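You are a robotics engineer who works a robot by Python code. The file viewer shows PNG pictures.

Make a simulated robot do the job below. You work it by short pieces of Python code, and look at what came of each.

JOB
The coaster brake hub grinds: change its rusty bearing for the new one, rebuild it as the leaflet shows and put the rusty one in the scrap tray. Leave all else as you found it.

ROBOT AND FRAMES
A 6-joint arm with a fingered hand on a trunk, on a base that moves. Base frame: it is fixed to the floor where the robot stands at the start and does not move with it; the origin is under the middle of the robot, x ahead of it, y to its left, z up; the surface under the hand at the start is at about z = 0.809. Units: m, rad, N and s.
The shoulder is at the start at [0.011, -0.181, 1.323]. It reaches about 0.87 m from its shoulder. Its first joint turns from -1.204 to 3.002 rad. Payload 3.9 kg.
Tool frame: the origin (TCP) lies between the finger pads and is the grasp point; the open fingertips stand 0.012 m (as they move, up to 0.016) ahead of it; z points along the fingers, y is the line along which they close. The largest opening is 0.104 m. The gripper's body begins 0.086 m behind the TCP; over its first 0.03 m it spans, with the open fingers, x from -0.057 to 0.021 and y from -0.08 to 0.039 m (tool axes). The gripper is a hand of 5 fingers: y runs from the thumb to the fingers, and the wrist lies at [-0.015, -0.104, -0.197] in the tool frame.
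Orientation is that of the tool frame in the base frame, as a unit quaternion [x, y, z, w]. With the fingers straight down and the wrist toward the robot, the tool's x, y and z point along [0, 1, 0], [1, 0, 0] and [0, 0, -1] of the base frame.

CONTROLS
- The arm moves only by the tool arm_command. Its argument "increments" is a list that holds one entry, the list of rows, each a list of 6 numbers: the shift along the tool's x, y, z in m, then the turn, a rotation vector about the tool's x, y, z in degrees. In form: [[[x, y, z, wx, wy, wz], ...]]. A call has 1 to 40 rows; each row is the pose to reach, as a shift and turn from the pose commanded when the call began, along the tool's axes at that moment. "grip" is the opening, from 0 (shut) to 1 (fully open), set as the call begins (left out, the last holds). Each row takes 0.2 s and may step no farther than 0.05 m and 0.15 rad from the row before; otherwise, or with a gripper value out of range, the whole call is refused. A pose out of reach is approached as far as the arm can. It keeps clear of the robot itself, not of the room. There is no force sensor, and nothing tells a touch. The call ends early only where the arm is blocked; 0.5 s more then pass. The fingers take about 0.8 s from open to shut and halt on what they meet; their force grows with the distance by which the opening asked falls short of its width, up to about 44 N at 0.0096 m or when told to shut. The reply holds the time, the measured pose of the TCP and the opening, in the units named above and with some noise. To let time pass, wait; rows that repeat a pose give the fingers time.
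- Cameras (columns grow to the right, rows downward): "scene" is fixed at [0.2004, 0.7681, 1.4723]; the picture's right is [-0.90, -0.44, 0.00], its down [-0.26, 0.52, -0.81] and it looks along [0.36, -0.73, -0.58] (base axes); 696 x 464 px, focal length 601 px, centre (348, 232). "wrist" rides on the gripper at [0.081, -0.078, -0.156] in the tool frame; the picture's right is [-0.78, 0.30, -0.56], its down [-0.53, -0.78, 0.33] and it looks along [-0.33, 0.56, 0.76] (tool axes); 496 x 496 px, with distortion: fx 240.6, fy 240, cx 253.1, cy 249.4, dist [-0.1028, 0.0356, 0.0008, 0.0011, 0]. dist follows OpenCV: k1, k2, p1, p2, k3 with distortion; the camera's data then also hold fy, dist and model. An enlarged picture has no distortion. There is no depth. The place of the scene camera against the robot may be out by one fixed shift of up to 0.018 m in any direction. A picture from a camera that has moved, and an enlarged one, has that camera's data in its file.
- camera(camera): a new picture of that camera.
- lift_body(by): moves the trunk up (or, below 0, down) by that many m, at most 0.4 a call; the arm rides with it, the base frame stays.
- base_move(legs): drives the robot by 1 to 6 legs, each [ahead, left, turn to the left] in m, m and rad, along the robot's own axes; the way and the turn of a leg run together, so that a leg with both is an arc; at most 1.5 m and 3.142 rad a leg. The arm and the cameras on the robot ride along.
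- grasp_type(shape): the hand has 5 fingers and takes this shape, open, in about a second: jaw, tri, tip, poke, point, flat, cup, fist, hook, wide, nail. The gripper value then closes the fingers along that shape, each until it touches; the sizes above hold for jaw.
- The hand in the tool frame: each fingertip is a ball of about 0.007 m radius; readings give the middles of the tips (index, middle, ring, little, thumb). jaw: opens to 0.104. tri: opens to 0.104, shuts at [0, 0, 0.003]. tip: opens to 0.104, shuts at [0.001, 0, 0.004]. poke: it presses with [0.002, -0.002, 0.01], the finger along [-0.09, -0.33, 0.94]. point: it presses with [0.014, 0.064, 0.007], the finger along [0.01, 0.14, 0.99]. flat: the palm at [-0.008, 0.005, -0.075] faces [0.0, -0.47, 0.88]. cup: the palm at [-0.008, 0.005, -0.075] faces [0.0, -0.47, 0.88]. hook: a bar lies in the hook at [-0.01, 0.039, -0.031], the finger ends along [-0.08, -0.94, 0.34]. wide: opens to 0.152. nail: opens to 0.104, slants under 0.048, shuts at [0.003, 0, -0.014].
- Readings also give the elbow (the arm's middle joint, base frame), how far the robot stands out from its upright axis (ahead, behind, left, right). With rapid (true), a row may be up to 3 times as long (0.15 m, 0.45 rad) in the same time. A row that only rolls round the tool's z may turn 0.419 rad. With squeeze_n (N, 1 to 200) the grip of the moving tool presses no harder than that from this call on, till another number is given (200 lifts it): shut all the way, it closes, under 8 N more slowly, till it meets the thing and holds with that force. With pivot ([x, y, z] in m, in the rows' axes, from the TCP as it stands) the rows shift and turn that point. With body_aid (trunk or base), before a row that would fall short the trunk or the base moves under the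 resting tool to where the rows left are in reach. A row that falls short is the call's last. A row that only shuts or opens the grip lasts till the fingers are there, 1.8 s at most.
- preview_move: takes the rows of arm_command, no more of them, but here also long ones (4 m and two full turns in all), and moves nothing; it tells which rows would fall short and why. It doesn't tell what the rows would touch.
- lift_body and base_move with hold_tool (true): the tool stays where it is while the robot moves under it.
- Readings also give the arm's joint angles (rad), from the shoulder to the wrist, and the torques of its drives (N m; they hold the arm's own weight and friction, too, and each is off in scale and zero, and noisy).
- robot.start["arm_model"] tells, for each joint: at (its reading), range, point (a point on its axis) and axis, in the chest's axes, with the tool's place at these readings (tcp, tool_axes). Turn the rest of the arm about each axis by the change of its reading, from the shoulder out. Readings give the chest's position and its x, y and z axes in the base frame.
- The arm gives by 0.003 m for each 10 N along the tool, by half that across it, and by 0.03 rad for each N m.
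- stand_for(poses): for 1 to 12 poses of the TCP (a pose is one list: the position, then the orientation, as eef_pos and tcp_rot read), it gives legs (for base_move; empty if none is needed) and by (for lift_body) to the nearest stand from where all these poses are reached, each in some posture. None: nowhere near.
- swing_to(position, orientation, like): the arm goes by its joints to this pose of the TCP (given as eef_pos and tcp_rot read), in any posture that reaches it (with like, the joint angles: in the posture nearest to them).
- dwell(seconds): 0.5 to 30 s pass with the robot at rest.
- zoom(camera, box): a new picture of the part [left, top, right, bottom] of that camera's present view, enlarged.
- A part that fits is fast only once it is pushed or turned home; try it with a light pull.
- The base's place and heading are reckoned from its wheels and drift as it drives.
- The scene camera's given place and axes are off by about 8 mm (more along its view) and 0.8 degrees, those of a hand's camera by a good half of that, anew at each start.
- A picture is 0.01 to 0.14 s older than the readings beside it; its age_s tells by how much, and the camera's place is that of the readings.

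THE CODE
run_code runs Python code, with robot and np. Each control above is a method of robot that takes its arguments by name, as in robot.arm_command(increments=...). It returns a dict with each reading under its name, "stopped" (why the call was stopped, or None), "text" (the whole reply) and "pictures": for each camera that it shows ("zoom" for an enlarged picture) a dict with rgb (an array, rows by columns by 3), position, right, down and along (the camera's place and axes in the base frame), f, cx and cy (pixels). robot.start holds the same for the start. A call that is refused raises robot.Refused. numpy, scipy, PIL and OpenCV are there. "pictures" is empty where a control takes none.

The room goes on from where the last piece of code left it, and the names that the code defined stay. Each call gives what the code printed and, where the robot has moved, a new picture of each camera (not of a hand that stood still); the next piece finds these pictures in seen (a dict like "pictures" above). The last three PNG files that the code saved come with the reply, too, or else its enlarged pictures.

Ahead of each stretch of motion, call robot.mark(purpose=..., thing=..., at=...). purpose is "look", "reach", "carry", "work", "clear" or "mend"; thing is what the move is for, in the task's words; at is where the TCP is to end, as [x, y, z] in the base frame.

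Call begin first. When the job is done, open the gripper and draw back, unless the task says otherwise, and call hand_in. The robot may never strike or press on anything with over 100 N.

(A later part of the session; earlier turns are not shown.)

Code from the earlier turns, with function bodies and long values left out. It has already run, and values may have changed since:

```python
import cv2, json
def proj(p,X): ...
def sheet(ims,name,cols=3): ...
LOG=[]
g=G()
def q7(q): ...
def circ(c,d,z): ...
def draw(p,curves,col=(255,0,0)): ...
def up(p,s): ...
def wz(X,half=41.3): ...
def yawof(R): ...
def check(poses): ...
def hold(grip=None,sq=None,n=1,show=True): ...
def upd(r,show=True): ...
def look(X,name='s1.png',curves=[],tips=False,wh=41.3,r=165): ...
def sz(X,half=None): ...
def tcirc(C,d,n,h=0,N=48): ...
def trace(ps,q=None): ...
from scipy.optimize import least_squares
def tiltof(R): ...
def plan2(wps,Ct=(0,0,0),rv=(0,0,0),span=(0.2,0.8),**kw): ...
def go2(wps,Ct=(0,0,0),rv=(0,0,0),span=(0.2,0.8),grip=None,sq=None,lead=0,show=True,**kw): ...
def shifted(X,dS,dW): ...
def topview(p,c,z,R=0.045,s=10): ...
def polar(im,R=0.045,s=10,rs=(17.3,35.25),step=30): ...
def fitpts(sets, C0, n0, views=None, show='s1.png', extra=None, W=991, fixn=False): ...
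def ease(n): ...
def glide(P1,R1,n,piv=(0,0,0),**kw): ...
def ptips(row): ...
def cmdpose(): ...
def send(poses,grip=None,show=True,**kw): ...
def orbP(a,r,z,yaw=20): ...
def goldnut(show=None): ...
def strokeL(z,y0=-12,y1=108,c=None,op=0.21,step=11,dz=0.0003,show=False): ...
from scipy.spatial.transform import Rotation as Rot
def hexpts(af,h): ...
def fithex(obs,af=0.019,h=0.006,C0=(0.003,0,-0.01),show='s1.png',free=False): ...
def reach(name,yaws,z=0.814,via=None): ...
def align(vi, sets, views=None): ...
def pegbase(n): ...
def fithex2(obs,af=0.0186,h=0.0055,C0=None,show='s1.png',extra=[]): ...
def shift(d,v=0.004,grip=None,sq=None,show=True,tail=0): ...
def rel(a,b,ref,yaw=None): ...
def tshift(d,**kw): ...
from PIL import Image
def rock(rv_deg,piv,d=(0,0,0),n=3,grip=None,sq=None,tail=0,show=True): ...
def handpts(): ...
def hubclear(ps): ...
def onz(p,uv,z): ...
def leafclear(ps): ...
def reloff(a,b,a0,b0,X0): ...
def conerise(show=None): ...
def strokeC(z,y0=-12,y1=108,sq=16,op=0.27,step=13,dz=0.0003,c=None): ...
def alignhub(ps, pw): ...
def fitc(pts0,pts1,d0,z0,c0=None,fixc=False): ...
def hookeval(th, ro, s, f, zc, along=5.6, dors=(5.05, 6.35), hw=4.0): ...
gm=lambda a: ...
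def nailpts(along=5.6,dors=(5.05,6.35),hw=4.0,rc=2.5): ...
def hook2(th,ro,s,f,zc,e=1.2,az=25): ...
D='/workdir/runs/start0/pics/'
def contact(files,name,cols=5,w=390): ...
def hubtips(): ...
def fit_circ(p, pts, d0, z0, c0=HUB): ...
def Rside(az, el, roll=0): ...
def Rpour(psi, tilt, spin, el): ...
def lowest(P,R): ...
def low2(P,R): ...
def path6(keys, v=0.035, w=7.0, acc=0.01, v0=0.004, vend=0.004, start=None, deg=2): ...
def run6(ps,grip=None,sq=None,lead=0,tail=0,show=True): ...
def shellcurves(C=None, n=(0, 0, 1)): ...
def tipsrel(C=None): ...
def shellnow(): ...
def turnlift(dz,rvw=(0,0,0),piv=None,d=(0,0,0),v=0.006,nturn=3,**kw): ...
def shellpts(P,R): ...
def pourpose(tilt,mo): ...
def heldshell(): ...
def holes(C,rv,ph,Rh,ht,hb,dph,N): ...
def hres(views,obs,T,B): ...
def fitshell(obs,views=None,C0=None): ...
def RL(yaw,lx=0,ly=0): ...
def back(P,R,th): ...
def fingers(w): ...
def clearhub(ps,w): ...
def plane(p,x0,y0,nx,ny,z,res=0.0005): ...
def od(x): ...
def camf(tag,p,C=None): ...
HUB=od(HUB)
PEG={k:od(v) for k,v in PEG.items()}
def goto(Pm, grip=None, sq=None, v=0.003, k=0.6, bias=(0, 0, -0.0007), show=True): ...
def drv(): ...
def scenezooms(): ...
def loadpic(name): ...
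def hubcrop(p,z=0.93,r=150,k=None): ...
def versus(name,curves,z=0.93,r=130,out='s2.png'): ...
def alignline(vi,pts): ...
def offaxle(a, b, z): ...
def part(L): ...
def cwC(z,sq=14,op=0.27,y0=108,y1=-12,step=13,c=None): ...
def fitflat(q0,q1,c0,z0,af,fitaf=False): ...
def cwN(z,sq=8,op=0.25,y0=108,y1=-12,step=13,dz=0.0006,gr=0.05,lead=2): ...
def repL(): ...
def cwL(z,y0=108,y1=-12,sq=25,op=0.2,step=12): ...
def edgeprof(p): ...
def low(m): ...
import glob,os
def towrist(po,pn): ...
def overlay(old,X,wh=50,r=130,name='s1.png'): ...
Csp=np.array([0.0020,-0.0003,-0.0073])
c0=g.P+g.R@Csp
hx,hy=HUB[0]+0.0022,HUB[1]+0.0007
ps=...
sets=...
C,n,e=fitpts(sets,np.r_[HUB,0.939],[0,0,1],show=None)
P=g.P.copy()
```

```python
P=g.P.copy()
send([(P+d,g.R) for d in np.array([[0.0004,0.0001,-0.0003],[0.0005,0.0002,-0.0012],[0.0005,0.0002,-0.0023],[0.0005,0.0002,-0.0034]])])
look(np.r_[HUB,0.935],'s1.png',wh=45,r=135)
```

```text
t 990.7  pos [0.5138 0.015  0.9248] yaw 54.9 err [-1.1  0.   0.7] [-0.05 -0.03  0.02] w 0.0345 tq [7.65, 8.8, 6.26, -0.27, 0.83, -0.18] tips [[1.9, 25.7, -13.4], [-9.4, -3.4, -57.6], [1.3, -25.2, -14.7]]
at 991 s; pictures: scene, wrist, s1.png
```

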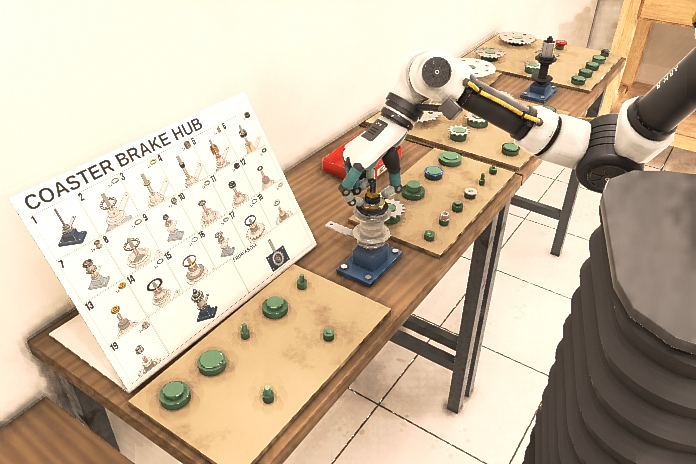

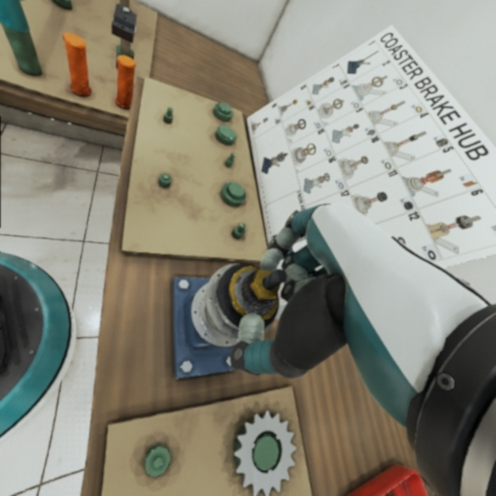

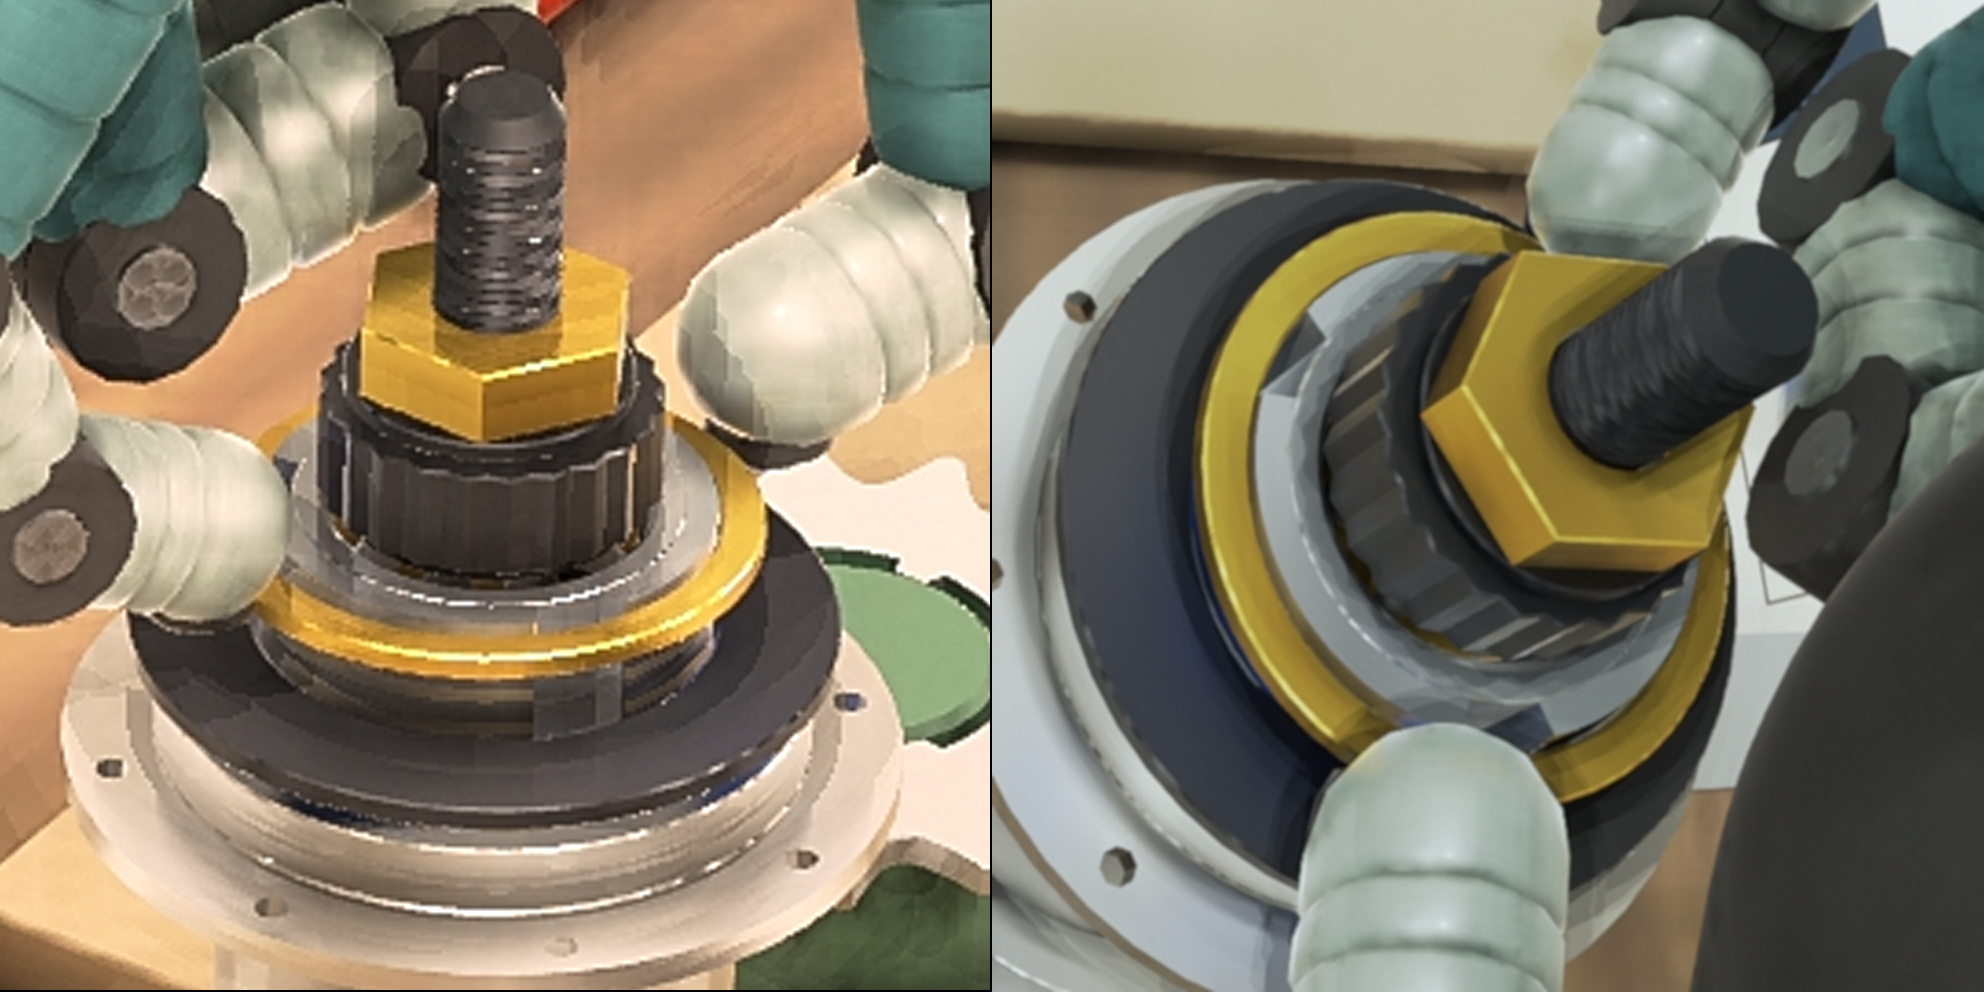

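```python
shift([0,0,-0.0044],v=0.0015,show=False)
robot.mark(purpose='clear',thing='gold spacer 15',at=[0.515,0.012,0.975])
hold(0.42,n=2)
look(np.r_[HUB,0.93],'s1.png',wh=50,r=150)
versus('1572_zoom',[circ(HUB,0.0417,0.9258)],z=0.93,r=130)
```

```text
t 993.2  pos [0.513  0.0157 0.9218] yaw 54.9 err [-1.9  0.6  2.1] [0.12 0.09 0.  ] w 0.0428 tq [6.55, 7.85, 6.11, 0.24, -0.14, -0.14] tips [[0.6, 28.9, -13.2], [-9.5, -2.9, -57.5], [1.5, -30.0, -15.6]]
at 993 s; pictures: scene, wrist, s1.png, s2.png
```

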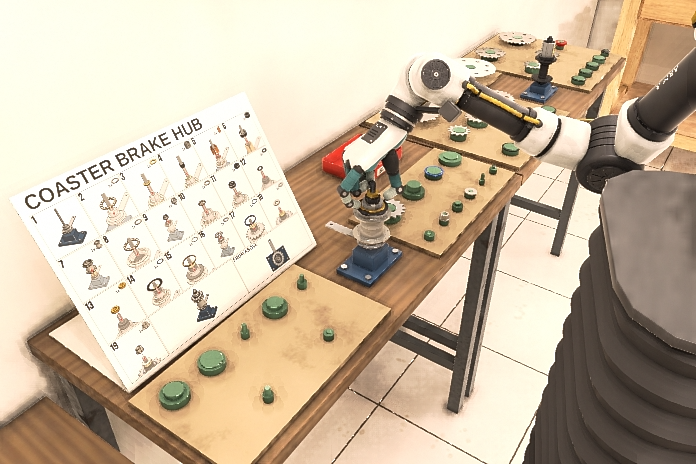

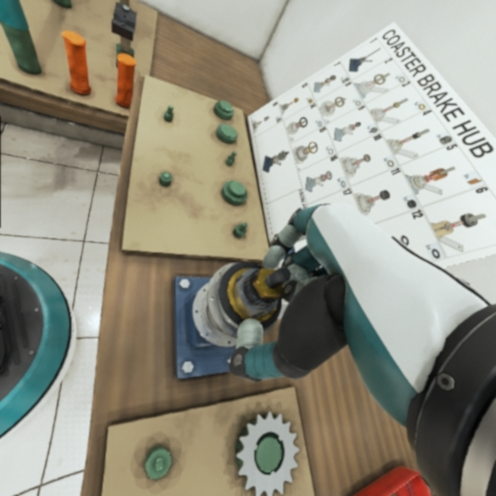

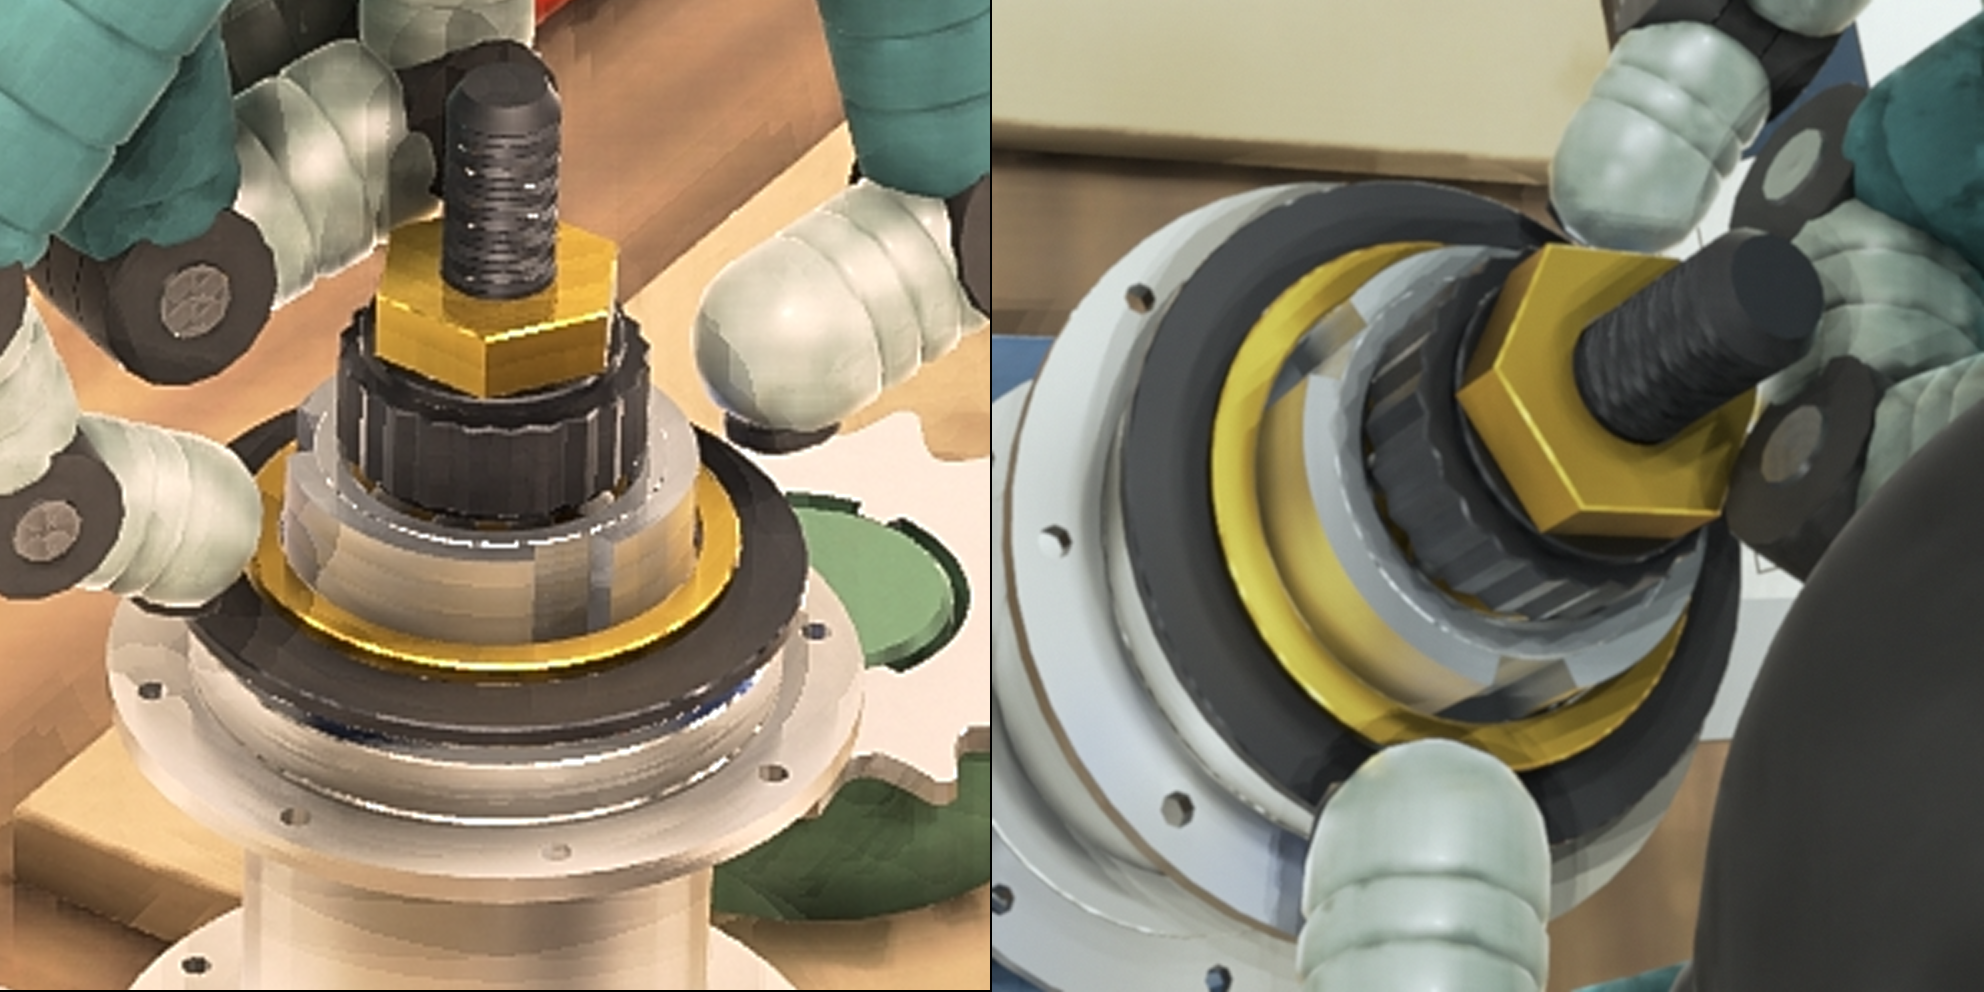

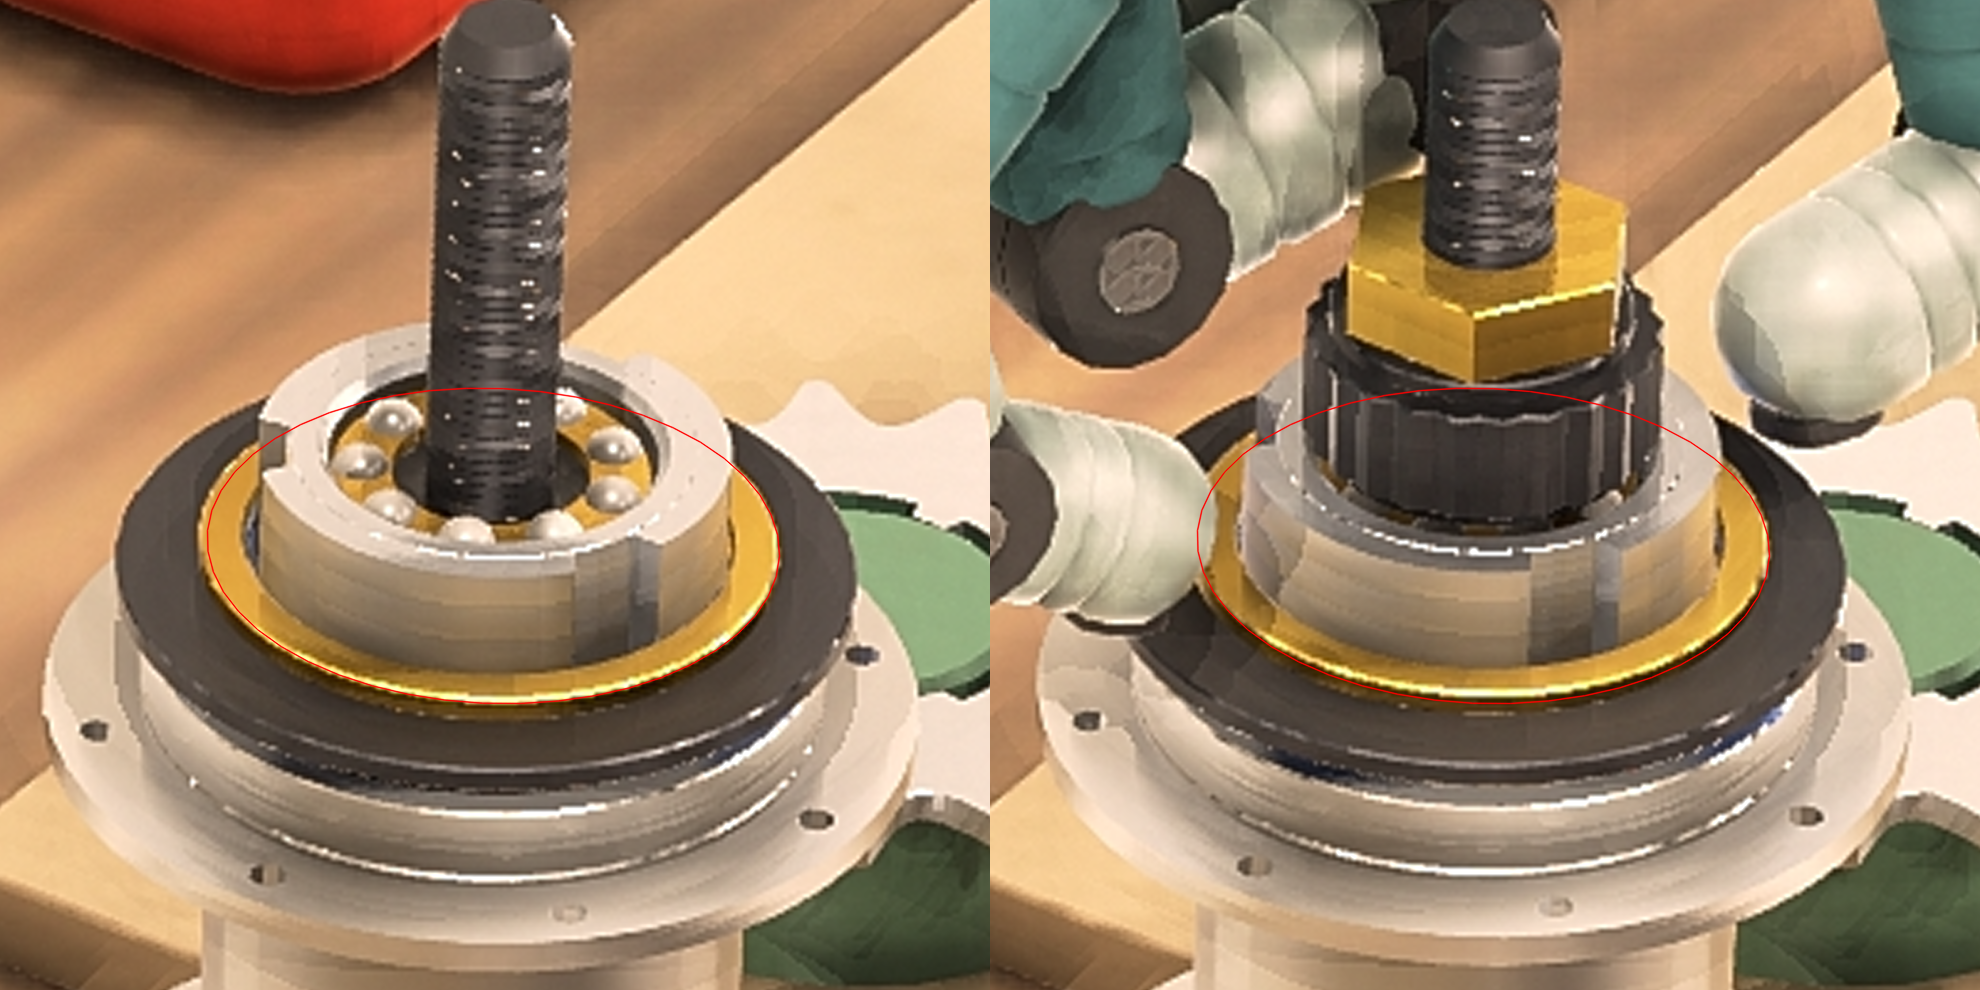

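```python
allz=sorted(glob.glob(D+'*_zoom.png'),key=lambda f:int(os.path.basename(f).split('_')[0]))
def csheet(lo_,hi_,name,cols=4,size=495):
    sel=[f for f in allz if lo_<=int(os.path.basename(f).split('_')[0])<=hi_];ims=[]
    for f in sel[:16]:
        a=np.array(Image.open(f).convert('RGB'));s=size/max(a.shape[:2]);a=cv2.resize(a,None,fx=s,fy=s,interpolation=cv2.INTER_AREA);cv2.putText(a,os.path.basename(f),(5,20),0,0.6,(0,0,255),2);ims.append(a)
    sheet(ims,name,cols=cols);print(len(sel))
csheet(835,905,'s1.png');csheet(906,998,'s2.png')
for L in LOG:
    if 225<L['time_s']<300:
        print(L['time_s'],L.get('shape'),L['cam'][0].round(4),'yaw %.0f'%yawof(L['cam'][1]),np.degrees(tiltof(L['cmd'][1])).round(1),L['gripper_width'],(np.array(L['fingertips'])[[0,1,4]]*1e3).round(1).tolist())
```

```text
22
16
226.7 nail [0.5126 0.0175 0.9906] yaw 21 [0. 0. 0.] 0.0445 [[0.8, 30.2, -14.3], [-8.8, -3.4, -47.5], [0.4, -31.4, -14.7]]
227.6 tri [0.5133 0.0167 0.9901] yaw 21 [0. 0. 0.] 0.1004 [[8.2, 58.3, 3.1], [-8.6, 52.8, 4.6], [1.2, -58.3, 2.0]]
229.0 tri [0.5114 0.0162 0.9304] yaw 21 [0. 0. 0.] 0.0873 [[7.5, 50.8, 4.0], [-9.5, 50.5, 4.8], [-0.2, -51.2, 3.2]]
230.6 tri [0.5115 0.0162 0.9306] yaw 21 [0. 0. 0.] 0.0629 [[9.7, 38.3, 4.2], [-8.7, 38.3, 4.2], [0.2, -39.0, 3.1]]
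231.9 tri [0.5126 0.0176 0.9393] yaw 21 [0. 0. 0.] 0.0383 [[8.5, 24.8, 2.3], [-8.8, 27.0, 3.8], [0.7, -27.1, 3.2]]
238.7 tri [0.5145 0.0182 0.9412] yaw 21 [0. 0. 0.] 0.0486 [[8.8, 29.6, 4.5], [-8.9, 32.2, 4.8], [0.5, -34.2, 2.9]]
239.7 tri [0.5144 0.018  0.9409] yaw 21 [0. 0. 0.] 0.0597 [[8.7, 35.7, 4.2], [-8.2, 37.2, 3.1], [-0.4, -38.0, 3.2]]
240.3 tri [0.5108 0.0164 0.9403] yaw 21 [0. 0. 0.] 0.0802 [[9.4, 46.1, 4.0], [-8.6, 45.7, 4.4], [-0.9, -47.1, 2.5]]
242.4 tri [0.5164 0.0086 0.9478] yaw 21 [ 1.1 41.8  0.4] 0.0802 [[9.4, 46.1, 4.0], [-8.6, 45.7, 4.4], [-0.5, -48.2, 2.5]]
243.0 tri [0.5159 0.0104 0.9465] yaw 21 [ 1.1 41.8  0.4] 0.0802 [[9.4, 46.1, 4.0], [-8.6, 45.7, 4.4], [-0.5, -48.2, 2.5]]
244.8 tri [0.5158 0.0105 0.9465] yaw 21 [ 1.1 41.8  0.4] 0.0594 [[8.6, 35.2, 4.4], [-9.7, 37.1, 4.0], [-0.3, -37.8, 2.8]]
247.4 tri [0.5178 0.0003 0.9324] yaw 21 [-0.  0. -0.] 0.0815 [[9.2, 46.4, 3.9], [-8.7, 46.7, 4.7], [-0.5, -48.4, 2.9]]
249.3 tri [0.513  0.0127 0.9236] yaw -12 [-0. -0. -0.] 0.0754 [[9.0, 45.3, 3.6], [-9.3, 44.7, 4.2], [0.1, -47.5, 3.3]]
250.4 tri [0.5114 0.0084 0.9238] yaw -11 [ 0.  0. -0.] 0.0703 [[8.4, 41.5, 4.2], [-8.3, 40.7, 3.9], [-0.2, -42.2, 2.7]]
251.8 tri [0.5116 0.0083 0.924 ] yaw -11 [ 0.  0. -0.] 0.0571 [[9.1, 35.4, 5.0], [-8.7, 34.7, 4.4], [-0.1, -37.1, 2.8]]
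252.9 tri [0.5125 0.0085 0.9312] yaw -11 [ 0.  0. -0.] 0.0582 [[9.1, 35.4, 5.0], [-8.7, 34.7, 4.4], [-0.1, -37.1, 2.8]]
254.5 tri [0.5117 0.0097 0.9416] yaw -11 [ 0.  0. -0.] 0.0523 [[8.6, 34.9, 3.9], [-8.7, 30.5, 3.8], [0.3, -34.9, 3.3]]
255.8 tri [0.513  0.0123 0.9293] yaw -11 [ 0.  0. -0.] 0.0527 [[8.2, 33.6, 3.9], [-9.5, 32.2, 4.1], [0.0, -34.9, 2.9]]
257.6 tri [0.5128 0.0157 0.9297] yaw -11 [ 0.  0. -0.] 0.0703 [[9.1, 42.3, 4.5], [-8.5, 42.1, 3.6], [-0.2, -43.7, 2.0]]
258.4 tri [0.5143 0.0185 0.9266] yaw -7 [ 0.  0. -0.] 0.0703 [[9.1, 42.3, 4.5], [-8.5, 42.1, 3.6], [-0.2, -43.7, 2.0]]
259.5 tri [0.514  0.0187 0.9265] yaw -7 [ 0.  0. -0.] 0.0531 [[9.5, 34.5, 3.9], [-9.0, 32.1, 4.5], [-0.1, -34.5, 2.9]]
262.4 tri [0.5132 0.0185 0.952 ] yaw -7 [0. 0. 0.] 0.0543 [[8.8, 33.9, 3.9], [-9.0, 32.4, 3.5], [-0.1, -36.0, 3.7]]
267.0 tri [ 0.5388 -0.1205  0.8353] yaw -0 [-3.9 14.4 -0.5] 0.0543 [[8.8, 33.9, 3.9], [-9.0, 32.4, 3.5], [-0.1, -36.0, 3.7]]
268.8 tri [ 0.5409 -0.1222  0.8248] yaw -0 [-4.   6.  -0.2] 0.0544 [[8.8, 33.9, 3.9], [-9.0, 32.4, 3.5], [-0.1, -36.0, 3.7]]
269.6 tri [ 0.5408 -0.1221  0.8244] yaw -0 [-4.   6.  -0.2] 0.0624 [[9.1, 38.2, 3.7], [-9.2, 37.8, 3.8], [-0.2, -40.0, 3.2]]
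270.2 tri [ 0.5407 -0.1221  0.8244] yaw -0 [-4.   6.  -0.2] 0.072 [[9.1, 43.0, 4.2], [-9.6, 43.4, 3.5], [-0.3, -44.3, 2.4]]
272.6 tri [0.5138 0.0154 0.9965] yaw 20 [0. 0. 0.] 0.08 [[8.1, 47.0, 3.8], [-8.3, 46.9, 4.1], [0.5, -48.1, 3.3]]
273.5 nail [0.5141 0.0153 0.9967] yaw 20 [0. 0. 0.] 0.0969 [[0.2, 58.7, 2.2], [-9.1, -2.9, -42.7], [0.2, -59.0, 0.9]]
276.4 nail [0.5131 0.0135 0.9434] yaw 20 [0. 0. 0.] 0.0258 [[2.7, 18.8, -15.2], [-8.8, -4.5, -48.6], [1.4, -19.3, -16.1]]
277.1 nail [0.5141 0.0131 0.9429] yaw 20 [0. 0. 0.] 0.0256 [[1.5, 20.3, -13.5], [-9.2, -4.4, -47.3], [1.3, -20.3, -15.6]]
278.5 nail [0.5137 0.0131 0.9433] yaw 20 [0. 0. 0.] 0.0154 [[2.5, 15.6, -14.2], [-8.7, -3.8, -50.3], [2.5, -14.3, -13.9]]
281.0 nail [0.5149 0.0155 0.9438] yaw 80 [0. 0. 0.] 0.0133 [[2.9, 16.8, -13.6], [-9.7, -2.7, -58.5], [2.4, -12.9, -14.6]]
282.0 nail [0.5165 0.0164 0.9431] yaw 104 [0. 0. 0.] 0.0133 [[2.9, 16.8, -13.6], [-9.7, -2.7, -58.5], [2.4, -12.9, -14.6]]
286.9 nail [0.4907 0.0078 0.9561] yaw 20 [0. 0. 0.] 0.0776 [[-0.4, 46.4, 3.8], [-9.2, -4.7, -47.9], [-0.5, -47.2, 3.7]]
295.4 nail [0.477  0.0164 0.9598] yaw 21 [0. 0. 0.] 0.0732 [[-0.3, 21.8, 4.4], [-9.2, -4.7, -47.9], [-0.5, -47.2, 3.7]]
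297.0 nail [0.4446 0.0063 0.9544] yaw 20 [0. 0. 0.] 0.0785 [[-3.1, 54.6, 2.3], [-9.2, -4.7, -47.9], [-0.5, -47.2, 3.7]]
at 993 s; pictures: s1.png, s2.png
```

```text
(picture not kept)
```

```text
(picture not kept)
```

```python
look(np.r_[HUB,0.93],'s1.png',wh=50,r=150)
alignhub((502,85),(1773,290))
t0=polar(topview(g.views[0],HUB,0.9345,R=0.025,s=18),R=0.025,s=18,rs=(17.3,15),step=30)
t1=polar(topview(g.views[1],HUB,0.9345,R=0.025,s=18),R=0.025,s=18,rs=(17.3,15),step=30)
sheet([t0,t1],'s1.png')
R1=PEG['R1']
pw=camf('w',wz(np.r_[R1[:2],0.8288],41.3))
t2=polar(topview(up(pw,2),R1,0.8288,R=0.04,s=12),R=0.04,s=12,rs=(17.6,15,35.25))
t3=polar(topview(camf('S',sz(np.r_[R1[:2],0.8288])),R1,0.8288,R=0.04,s=12),R=0.04,s=12,rs=(17.6,15,35.25))
sheet([t3,t2],'s2.png')
```

```text
shift [-8.4 -1. ]
shift [ -8.2 -11.8]
at 993 s; pictures: s1.png, s2.png
```

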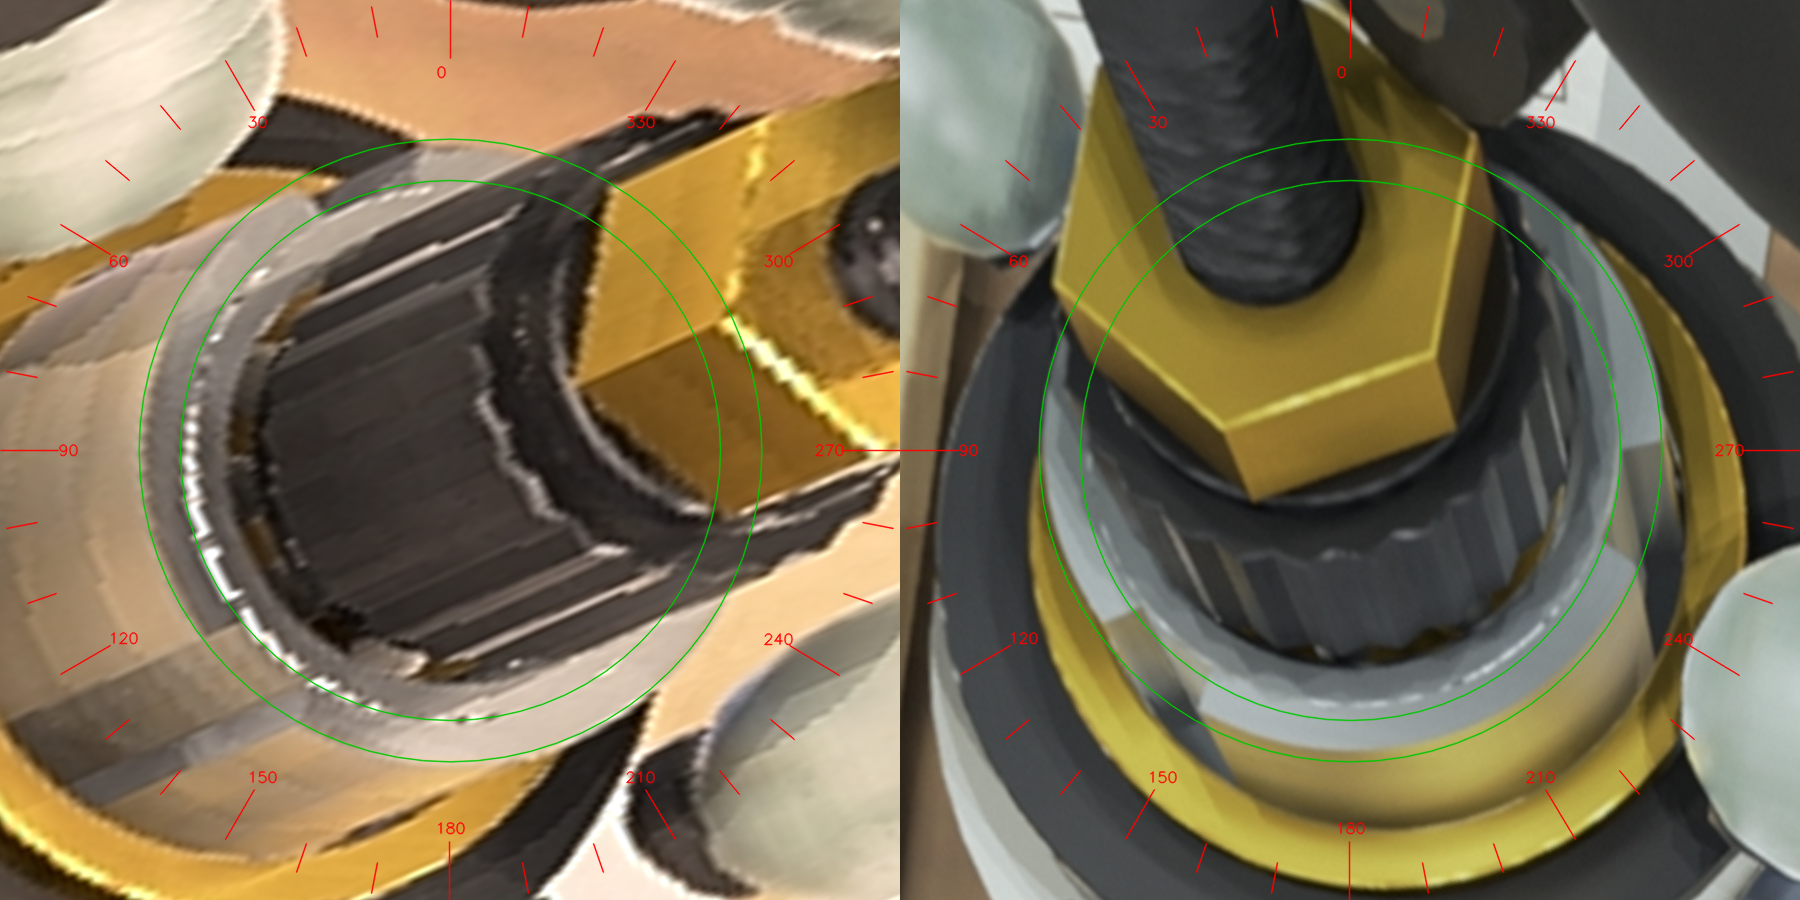

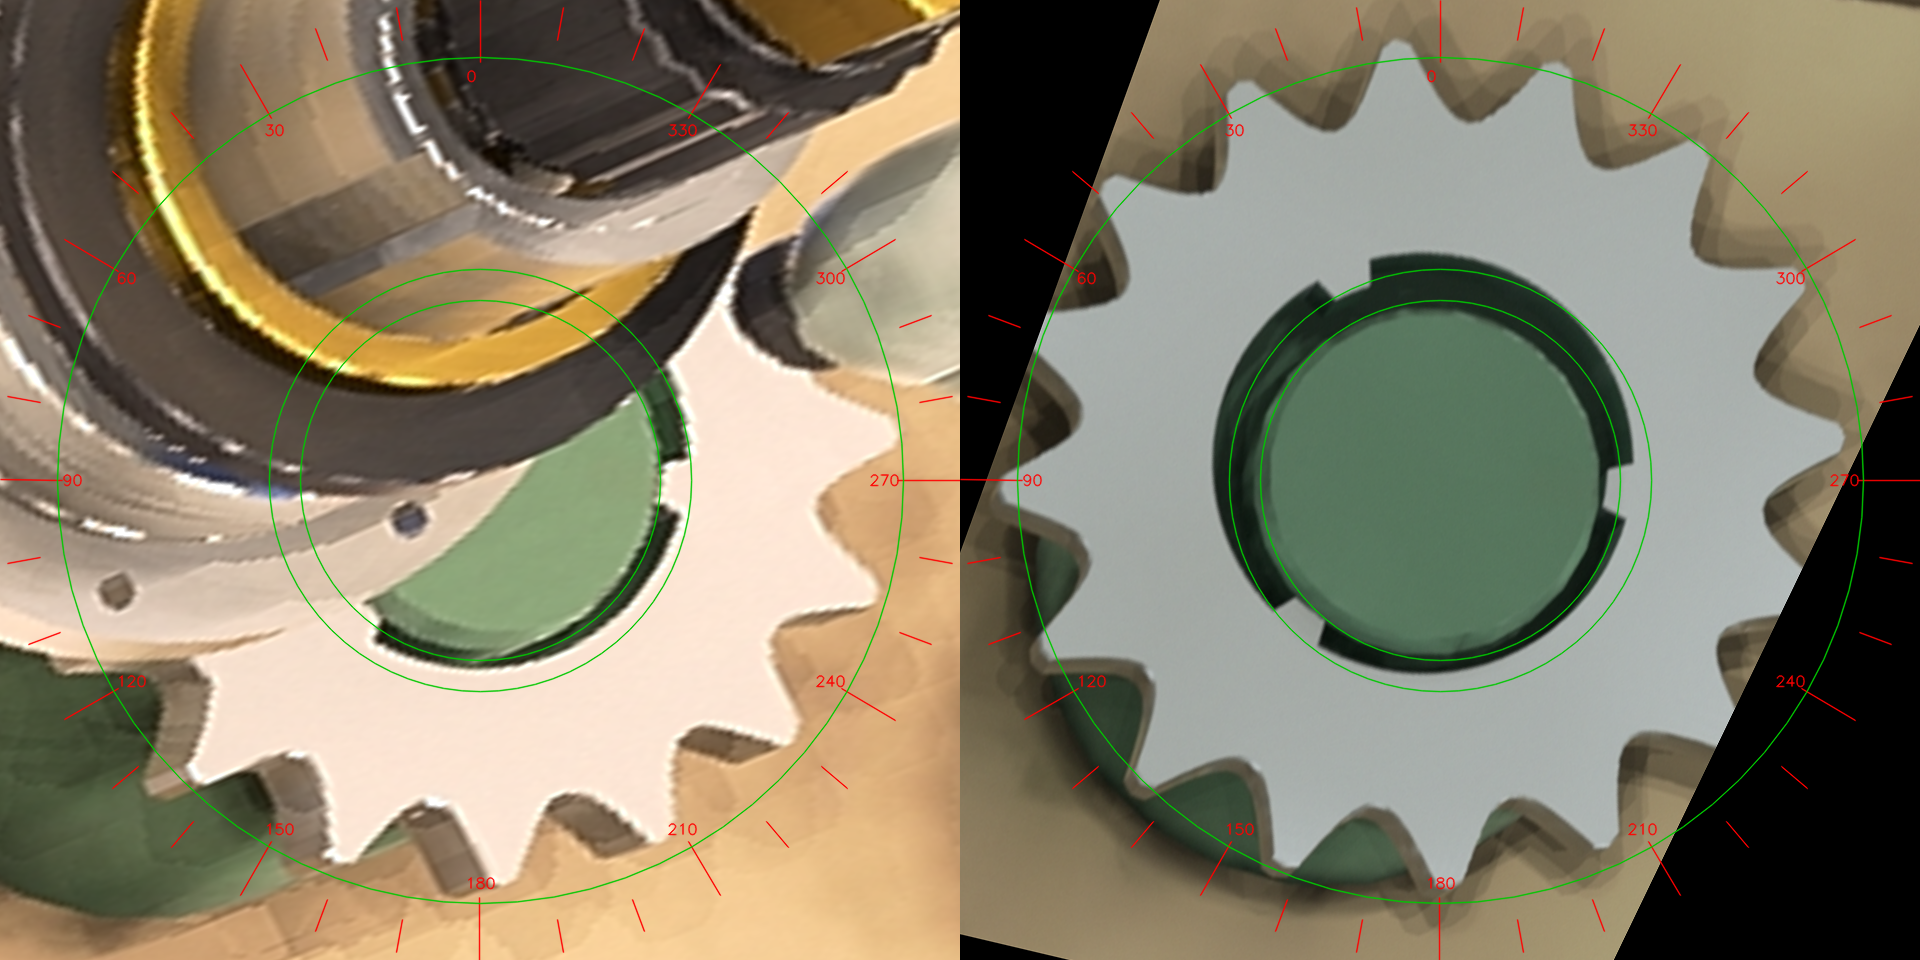

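```python
for yw in (30,40,54,62):
    ps=plan2([(HUB[0]+0.003,HUB[1]-0.001,0.975,54),(0.528,-0.06,0.975,yw),(R1[0]+0.001,R1[1]+0.001,0.93,yw),(R1[0]+0.001,R1[1]+0.001,0.83,yw,0.015)],v=0.035,acc=0.01,blend=0.04,vend=0.003)
    print(yw,len(ps),check(ps),np.round(trace(ps)[:3],3),trace(ps)[3][-1].round(2),hubclear(ps[6:]))
```

```text
30 16 None [0.    0.121 1.017] [ 0.05  0.58  1.58  0.8  -1.02 -0.37] 77
40 15 None [0.    0.117 1.073] [ 0.1   0.61  1.53  0.95 -1.07 -0.59] 67
54 15 None [0.    0.116 1.199] [ 0.19  0.62  1.42  1.1  -1.2  -0.9 ] 54
62 15 None [0.    0.136 1.289] [ 0.25  0.62  1.34  1.15 -1.29 -1.07] 48
at 993 s; pictures: scene, wrist
```

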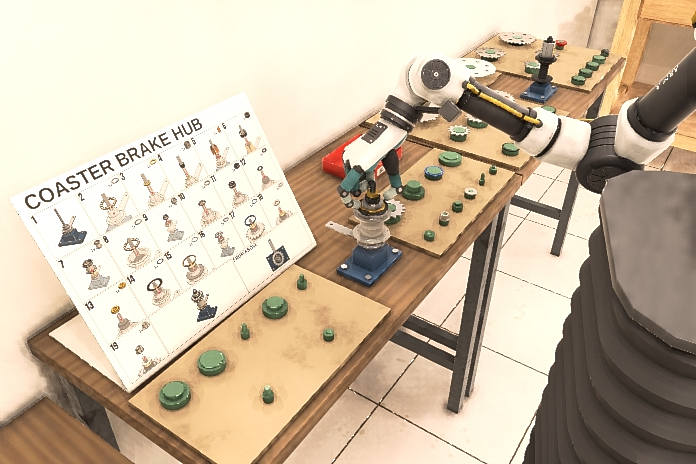

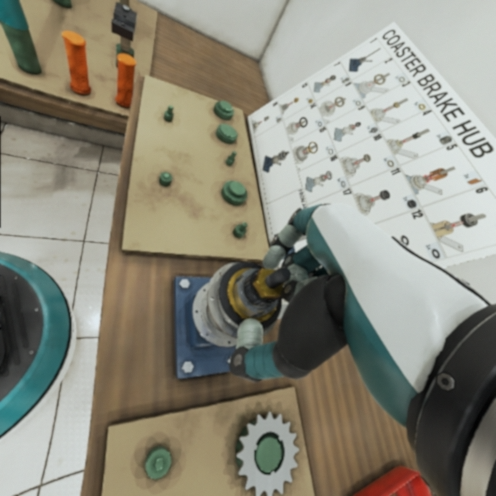

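```python
robot.mark(purpose='reach',thing='sprocket 16',at=[0.5395,-0.1245,0.8315])
YS=48.5
ps=plan2([(HUB[0]+0.004,HUB[1]-0.001,0.978,54),(0.530,-0.07,0.975,50),(R1[0]+0.002,R1[1]+0.001,0.92,YS),(R1[0]+0.002,R1[1]+0.001,0.862,YS)],v=0.035,acc=0.01,blend=0.04,vend=0.003,span=(0.3,0.8))
run6(ps)
upd(robot.grasp_type(shape='tri'))
look(np.r_[R1[:2],0.829],'s1.png',wh=50,r=150)
```

```text
t 995.8  pos [ 0.5358 -0.1234  0.8602] yaw 48.8 err [-4.3  0.8 -1.8] [0.39 0.08 0.27] w 0.0435 tq [6.54, 14.99, 6.12, -0.32, 0.73, -0.08] tips [[0.9, 29.6, -13.0], [-9.4, -2.8, -46.5], [1.5, -30.0, -15.6]]
t 996.7  pos [ 0.5356 -0.1232  0.8604] yaw 48.8 err [-4.5  1.1 -1.6] [0.38 0.06 0.28] w 0.0964 tq [7.1, 16.01, 6.38, -0.19, 0.79, -0.1] tips [[7.6, 58.4, 2.3], [-10.1, 53.1, 4.1], [1.2, -58.5, 1.5]]
at 997 s; pictures: scene, wrist, s1.png
```

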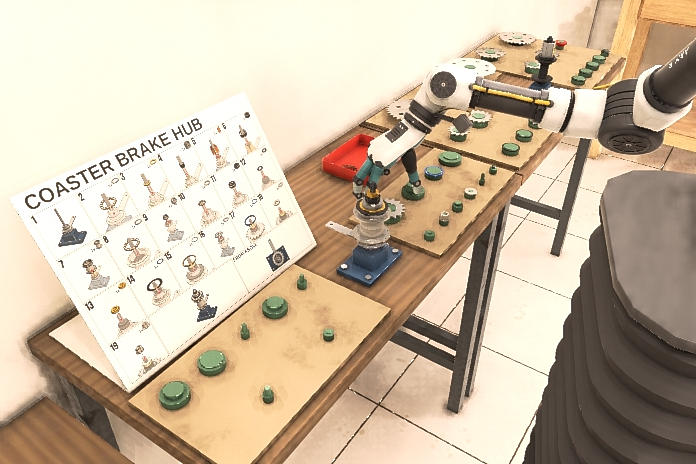

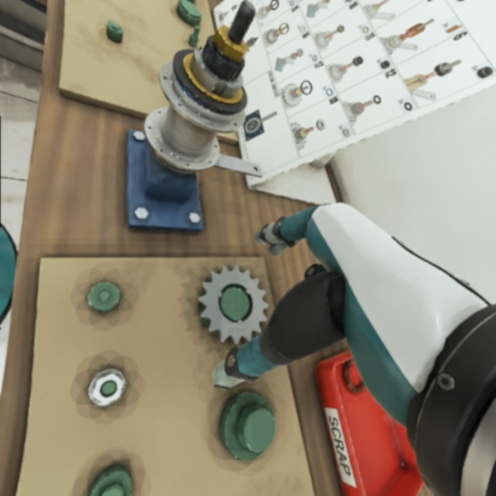

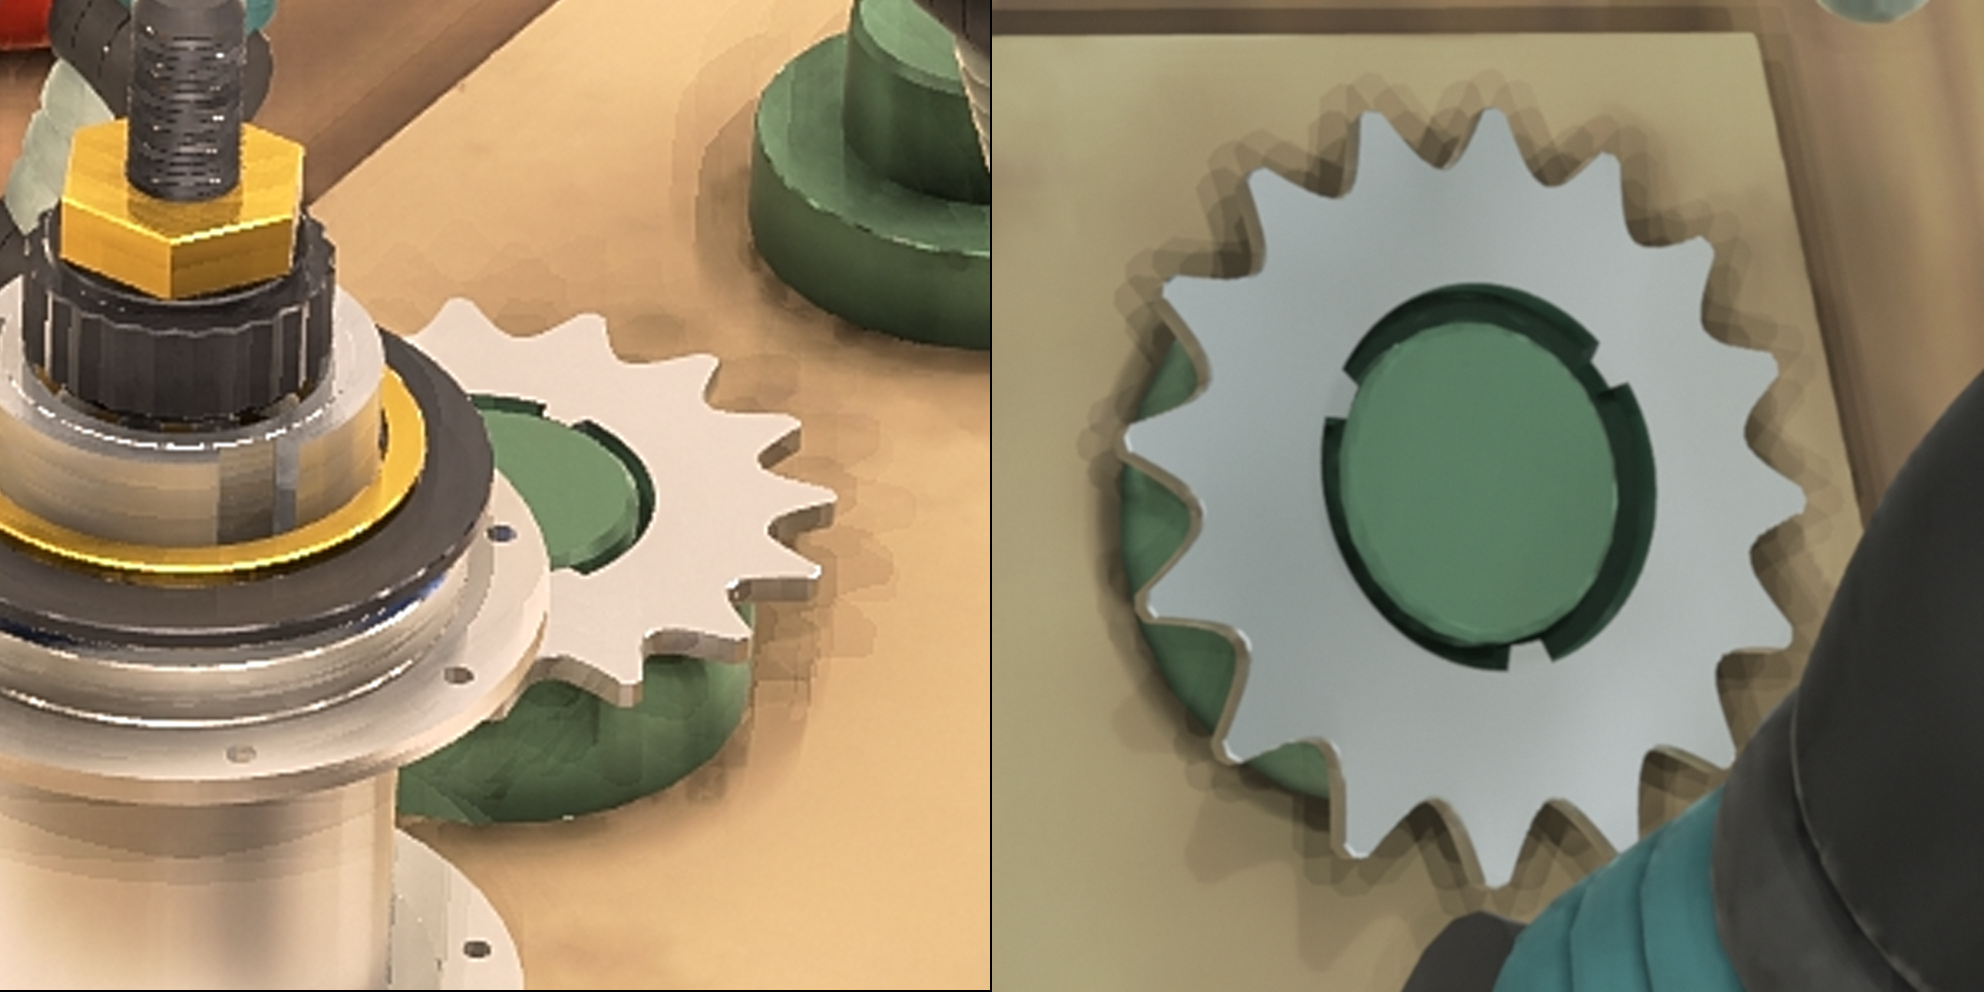

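```python
def sprpts(C,phi,n):
    n=np.array(n,float)/np.linalg.norm(n);ax=np.cross([0,0,1.],n);Q=Rot.from_rotvec(ax/(np.linalg.norm(ax)+1e-12)*np.arccos(np.clip(n[2],-1,1))).as_matrix()
    pol=lambda r,a:np.c_[r*np.cos(np.radians(a)),r*np.sin(np.radians(a)),0*a]@Q.T+C
    T=pol(0.0352,phi+11.25+22.5*np.arange(16));Lg=pol(0.01755,np.array([phi+120*k+s for k in range(3) for s in(-7.85,7.85)]))
    lug=[np.r_[pol(0.01755,np.array([phi+120*k-7.85])),pol(0.0152,np.array([phi+120*k-7.85,phi+120*k+7.85])),pol(0.01755,np.array([phi+120*k+7.85]))] for k in range(3)]
    return T,Lg,lug,pol(0.01755,np.arange(0,360,5.))
def fitspr(pa,pb,C0,phi0,fixn=False,show='s1.png',extra=[]):
    def mdl(x):return C0+x[:3]*1e-3,phi0+x[3],np.array([0,0,1.]) if fixn else np.array([x[4]*0.02,x[5]*0.02,1.])
    def res(x):
        T,Lg,_,_=sprpts(*mdl(x));M=np.r_[T,Lg];o=[]
        for vi,q in((0,pa),(1,pb)):
            u=proj(g.views[vi],M)+[991*vi,0]
            for a in q:
                d=u-a;o.append(d[np.argmin((d**2).sum(1))])
        return np.concatenate(o)
    s=least_squares(res,np.zeros(6),jac=lambda d:np.stack([(res(d+e*0.05)-res(d-e*0.05))/0.1 for e in np.eye(6)],1),loss='soft_l1',f_scale=4)
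    C,phi,n=mdl(s.x);n=n/np.linalg.norm(n);T,Lg,lug,bore=sprpts(C,phi,n)
    if show:sheet([draw(v,[T,bore]+lug+extra,(255,0,0)) for v in g.views],show)
    print('rms %.1f'%np.sqrt((s.fun**2).mean()),'C',C.round(4),'phi %.1f'%phi,'n',n.round(3),'tool',((C-g.mP)@g.mR*1e3).round(1))
    return C,phi,n
pa=[(458,298),(596,314),(712,355),(799,419),(836,495),(818,570),(747,638),(628,684),(545,404),(586,422),(588,574)]
pb=[(1370,111),(1491,108),(1612,154),(1709,240),(1776,358),(1805,498),(1790,640),(1497,886),(1357,855),(1231,752),(1151,606),(1127,436),(1166,284),(1253,171),(1599,343),(1629,384),(1554,662),(1508,670),(1326,417),(1344,371)]
CS,phiS,nS=fitspr(pa,pb,np.r_[R1[:2]+0.001,0.829],262.3,fixn=True)
```

```text
rms 3.4 C [ 0.5391 -0.1241  0.8293] phi 262.8 n [0. 0. 1.] tool [-3.4  1.5 31.1]
at 997 s; pictures: s1.png
```

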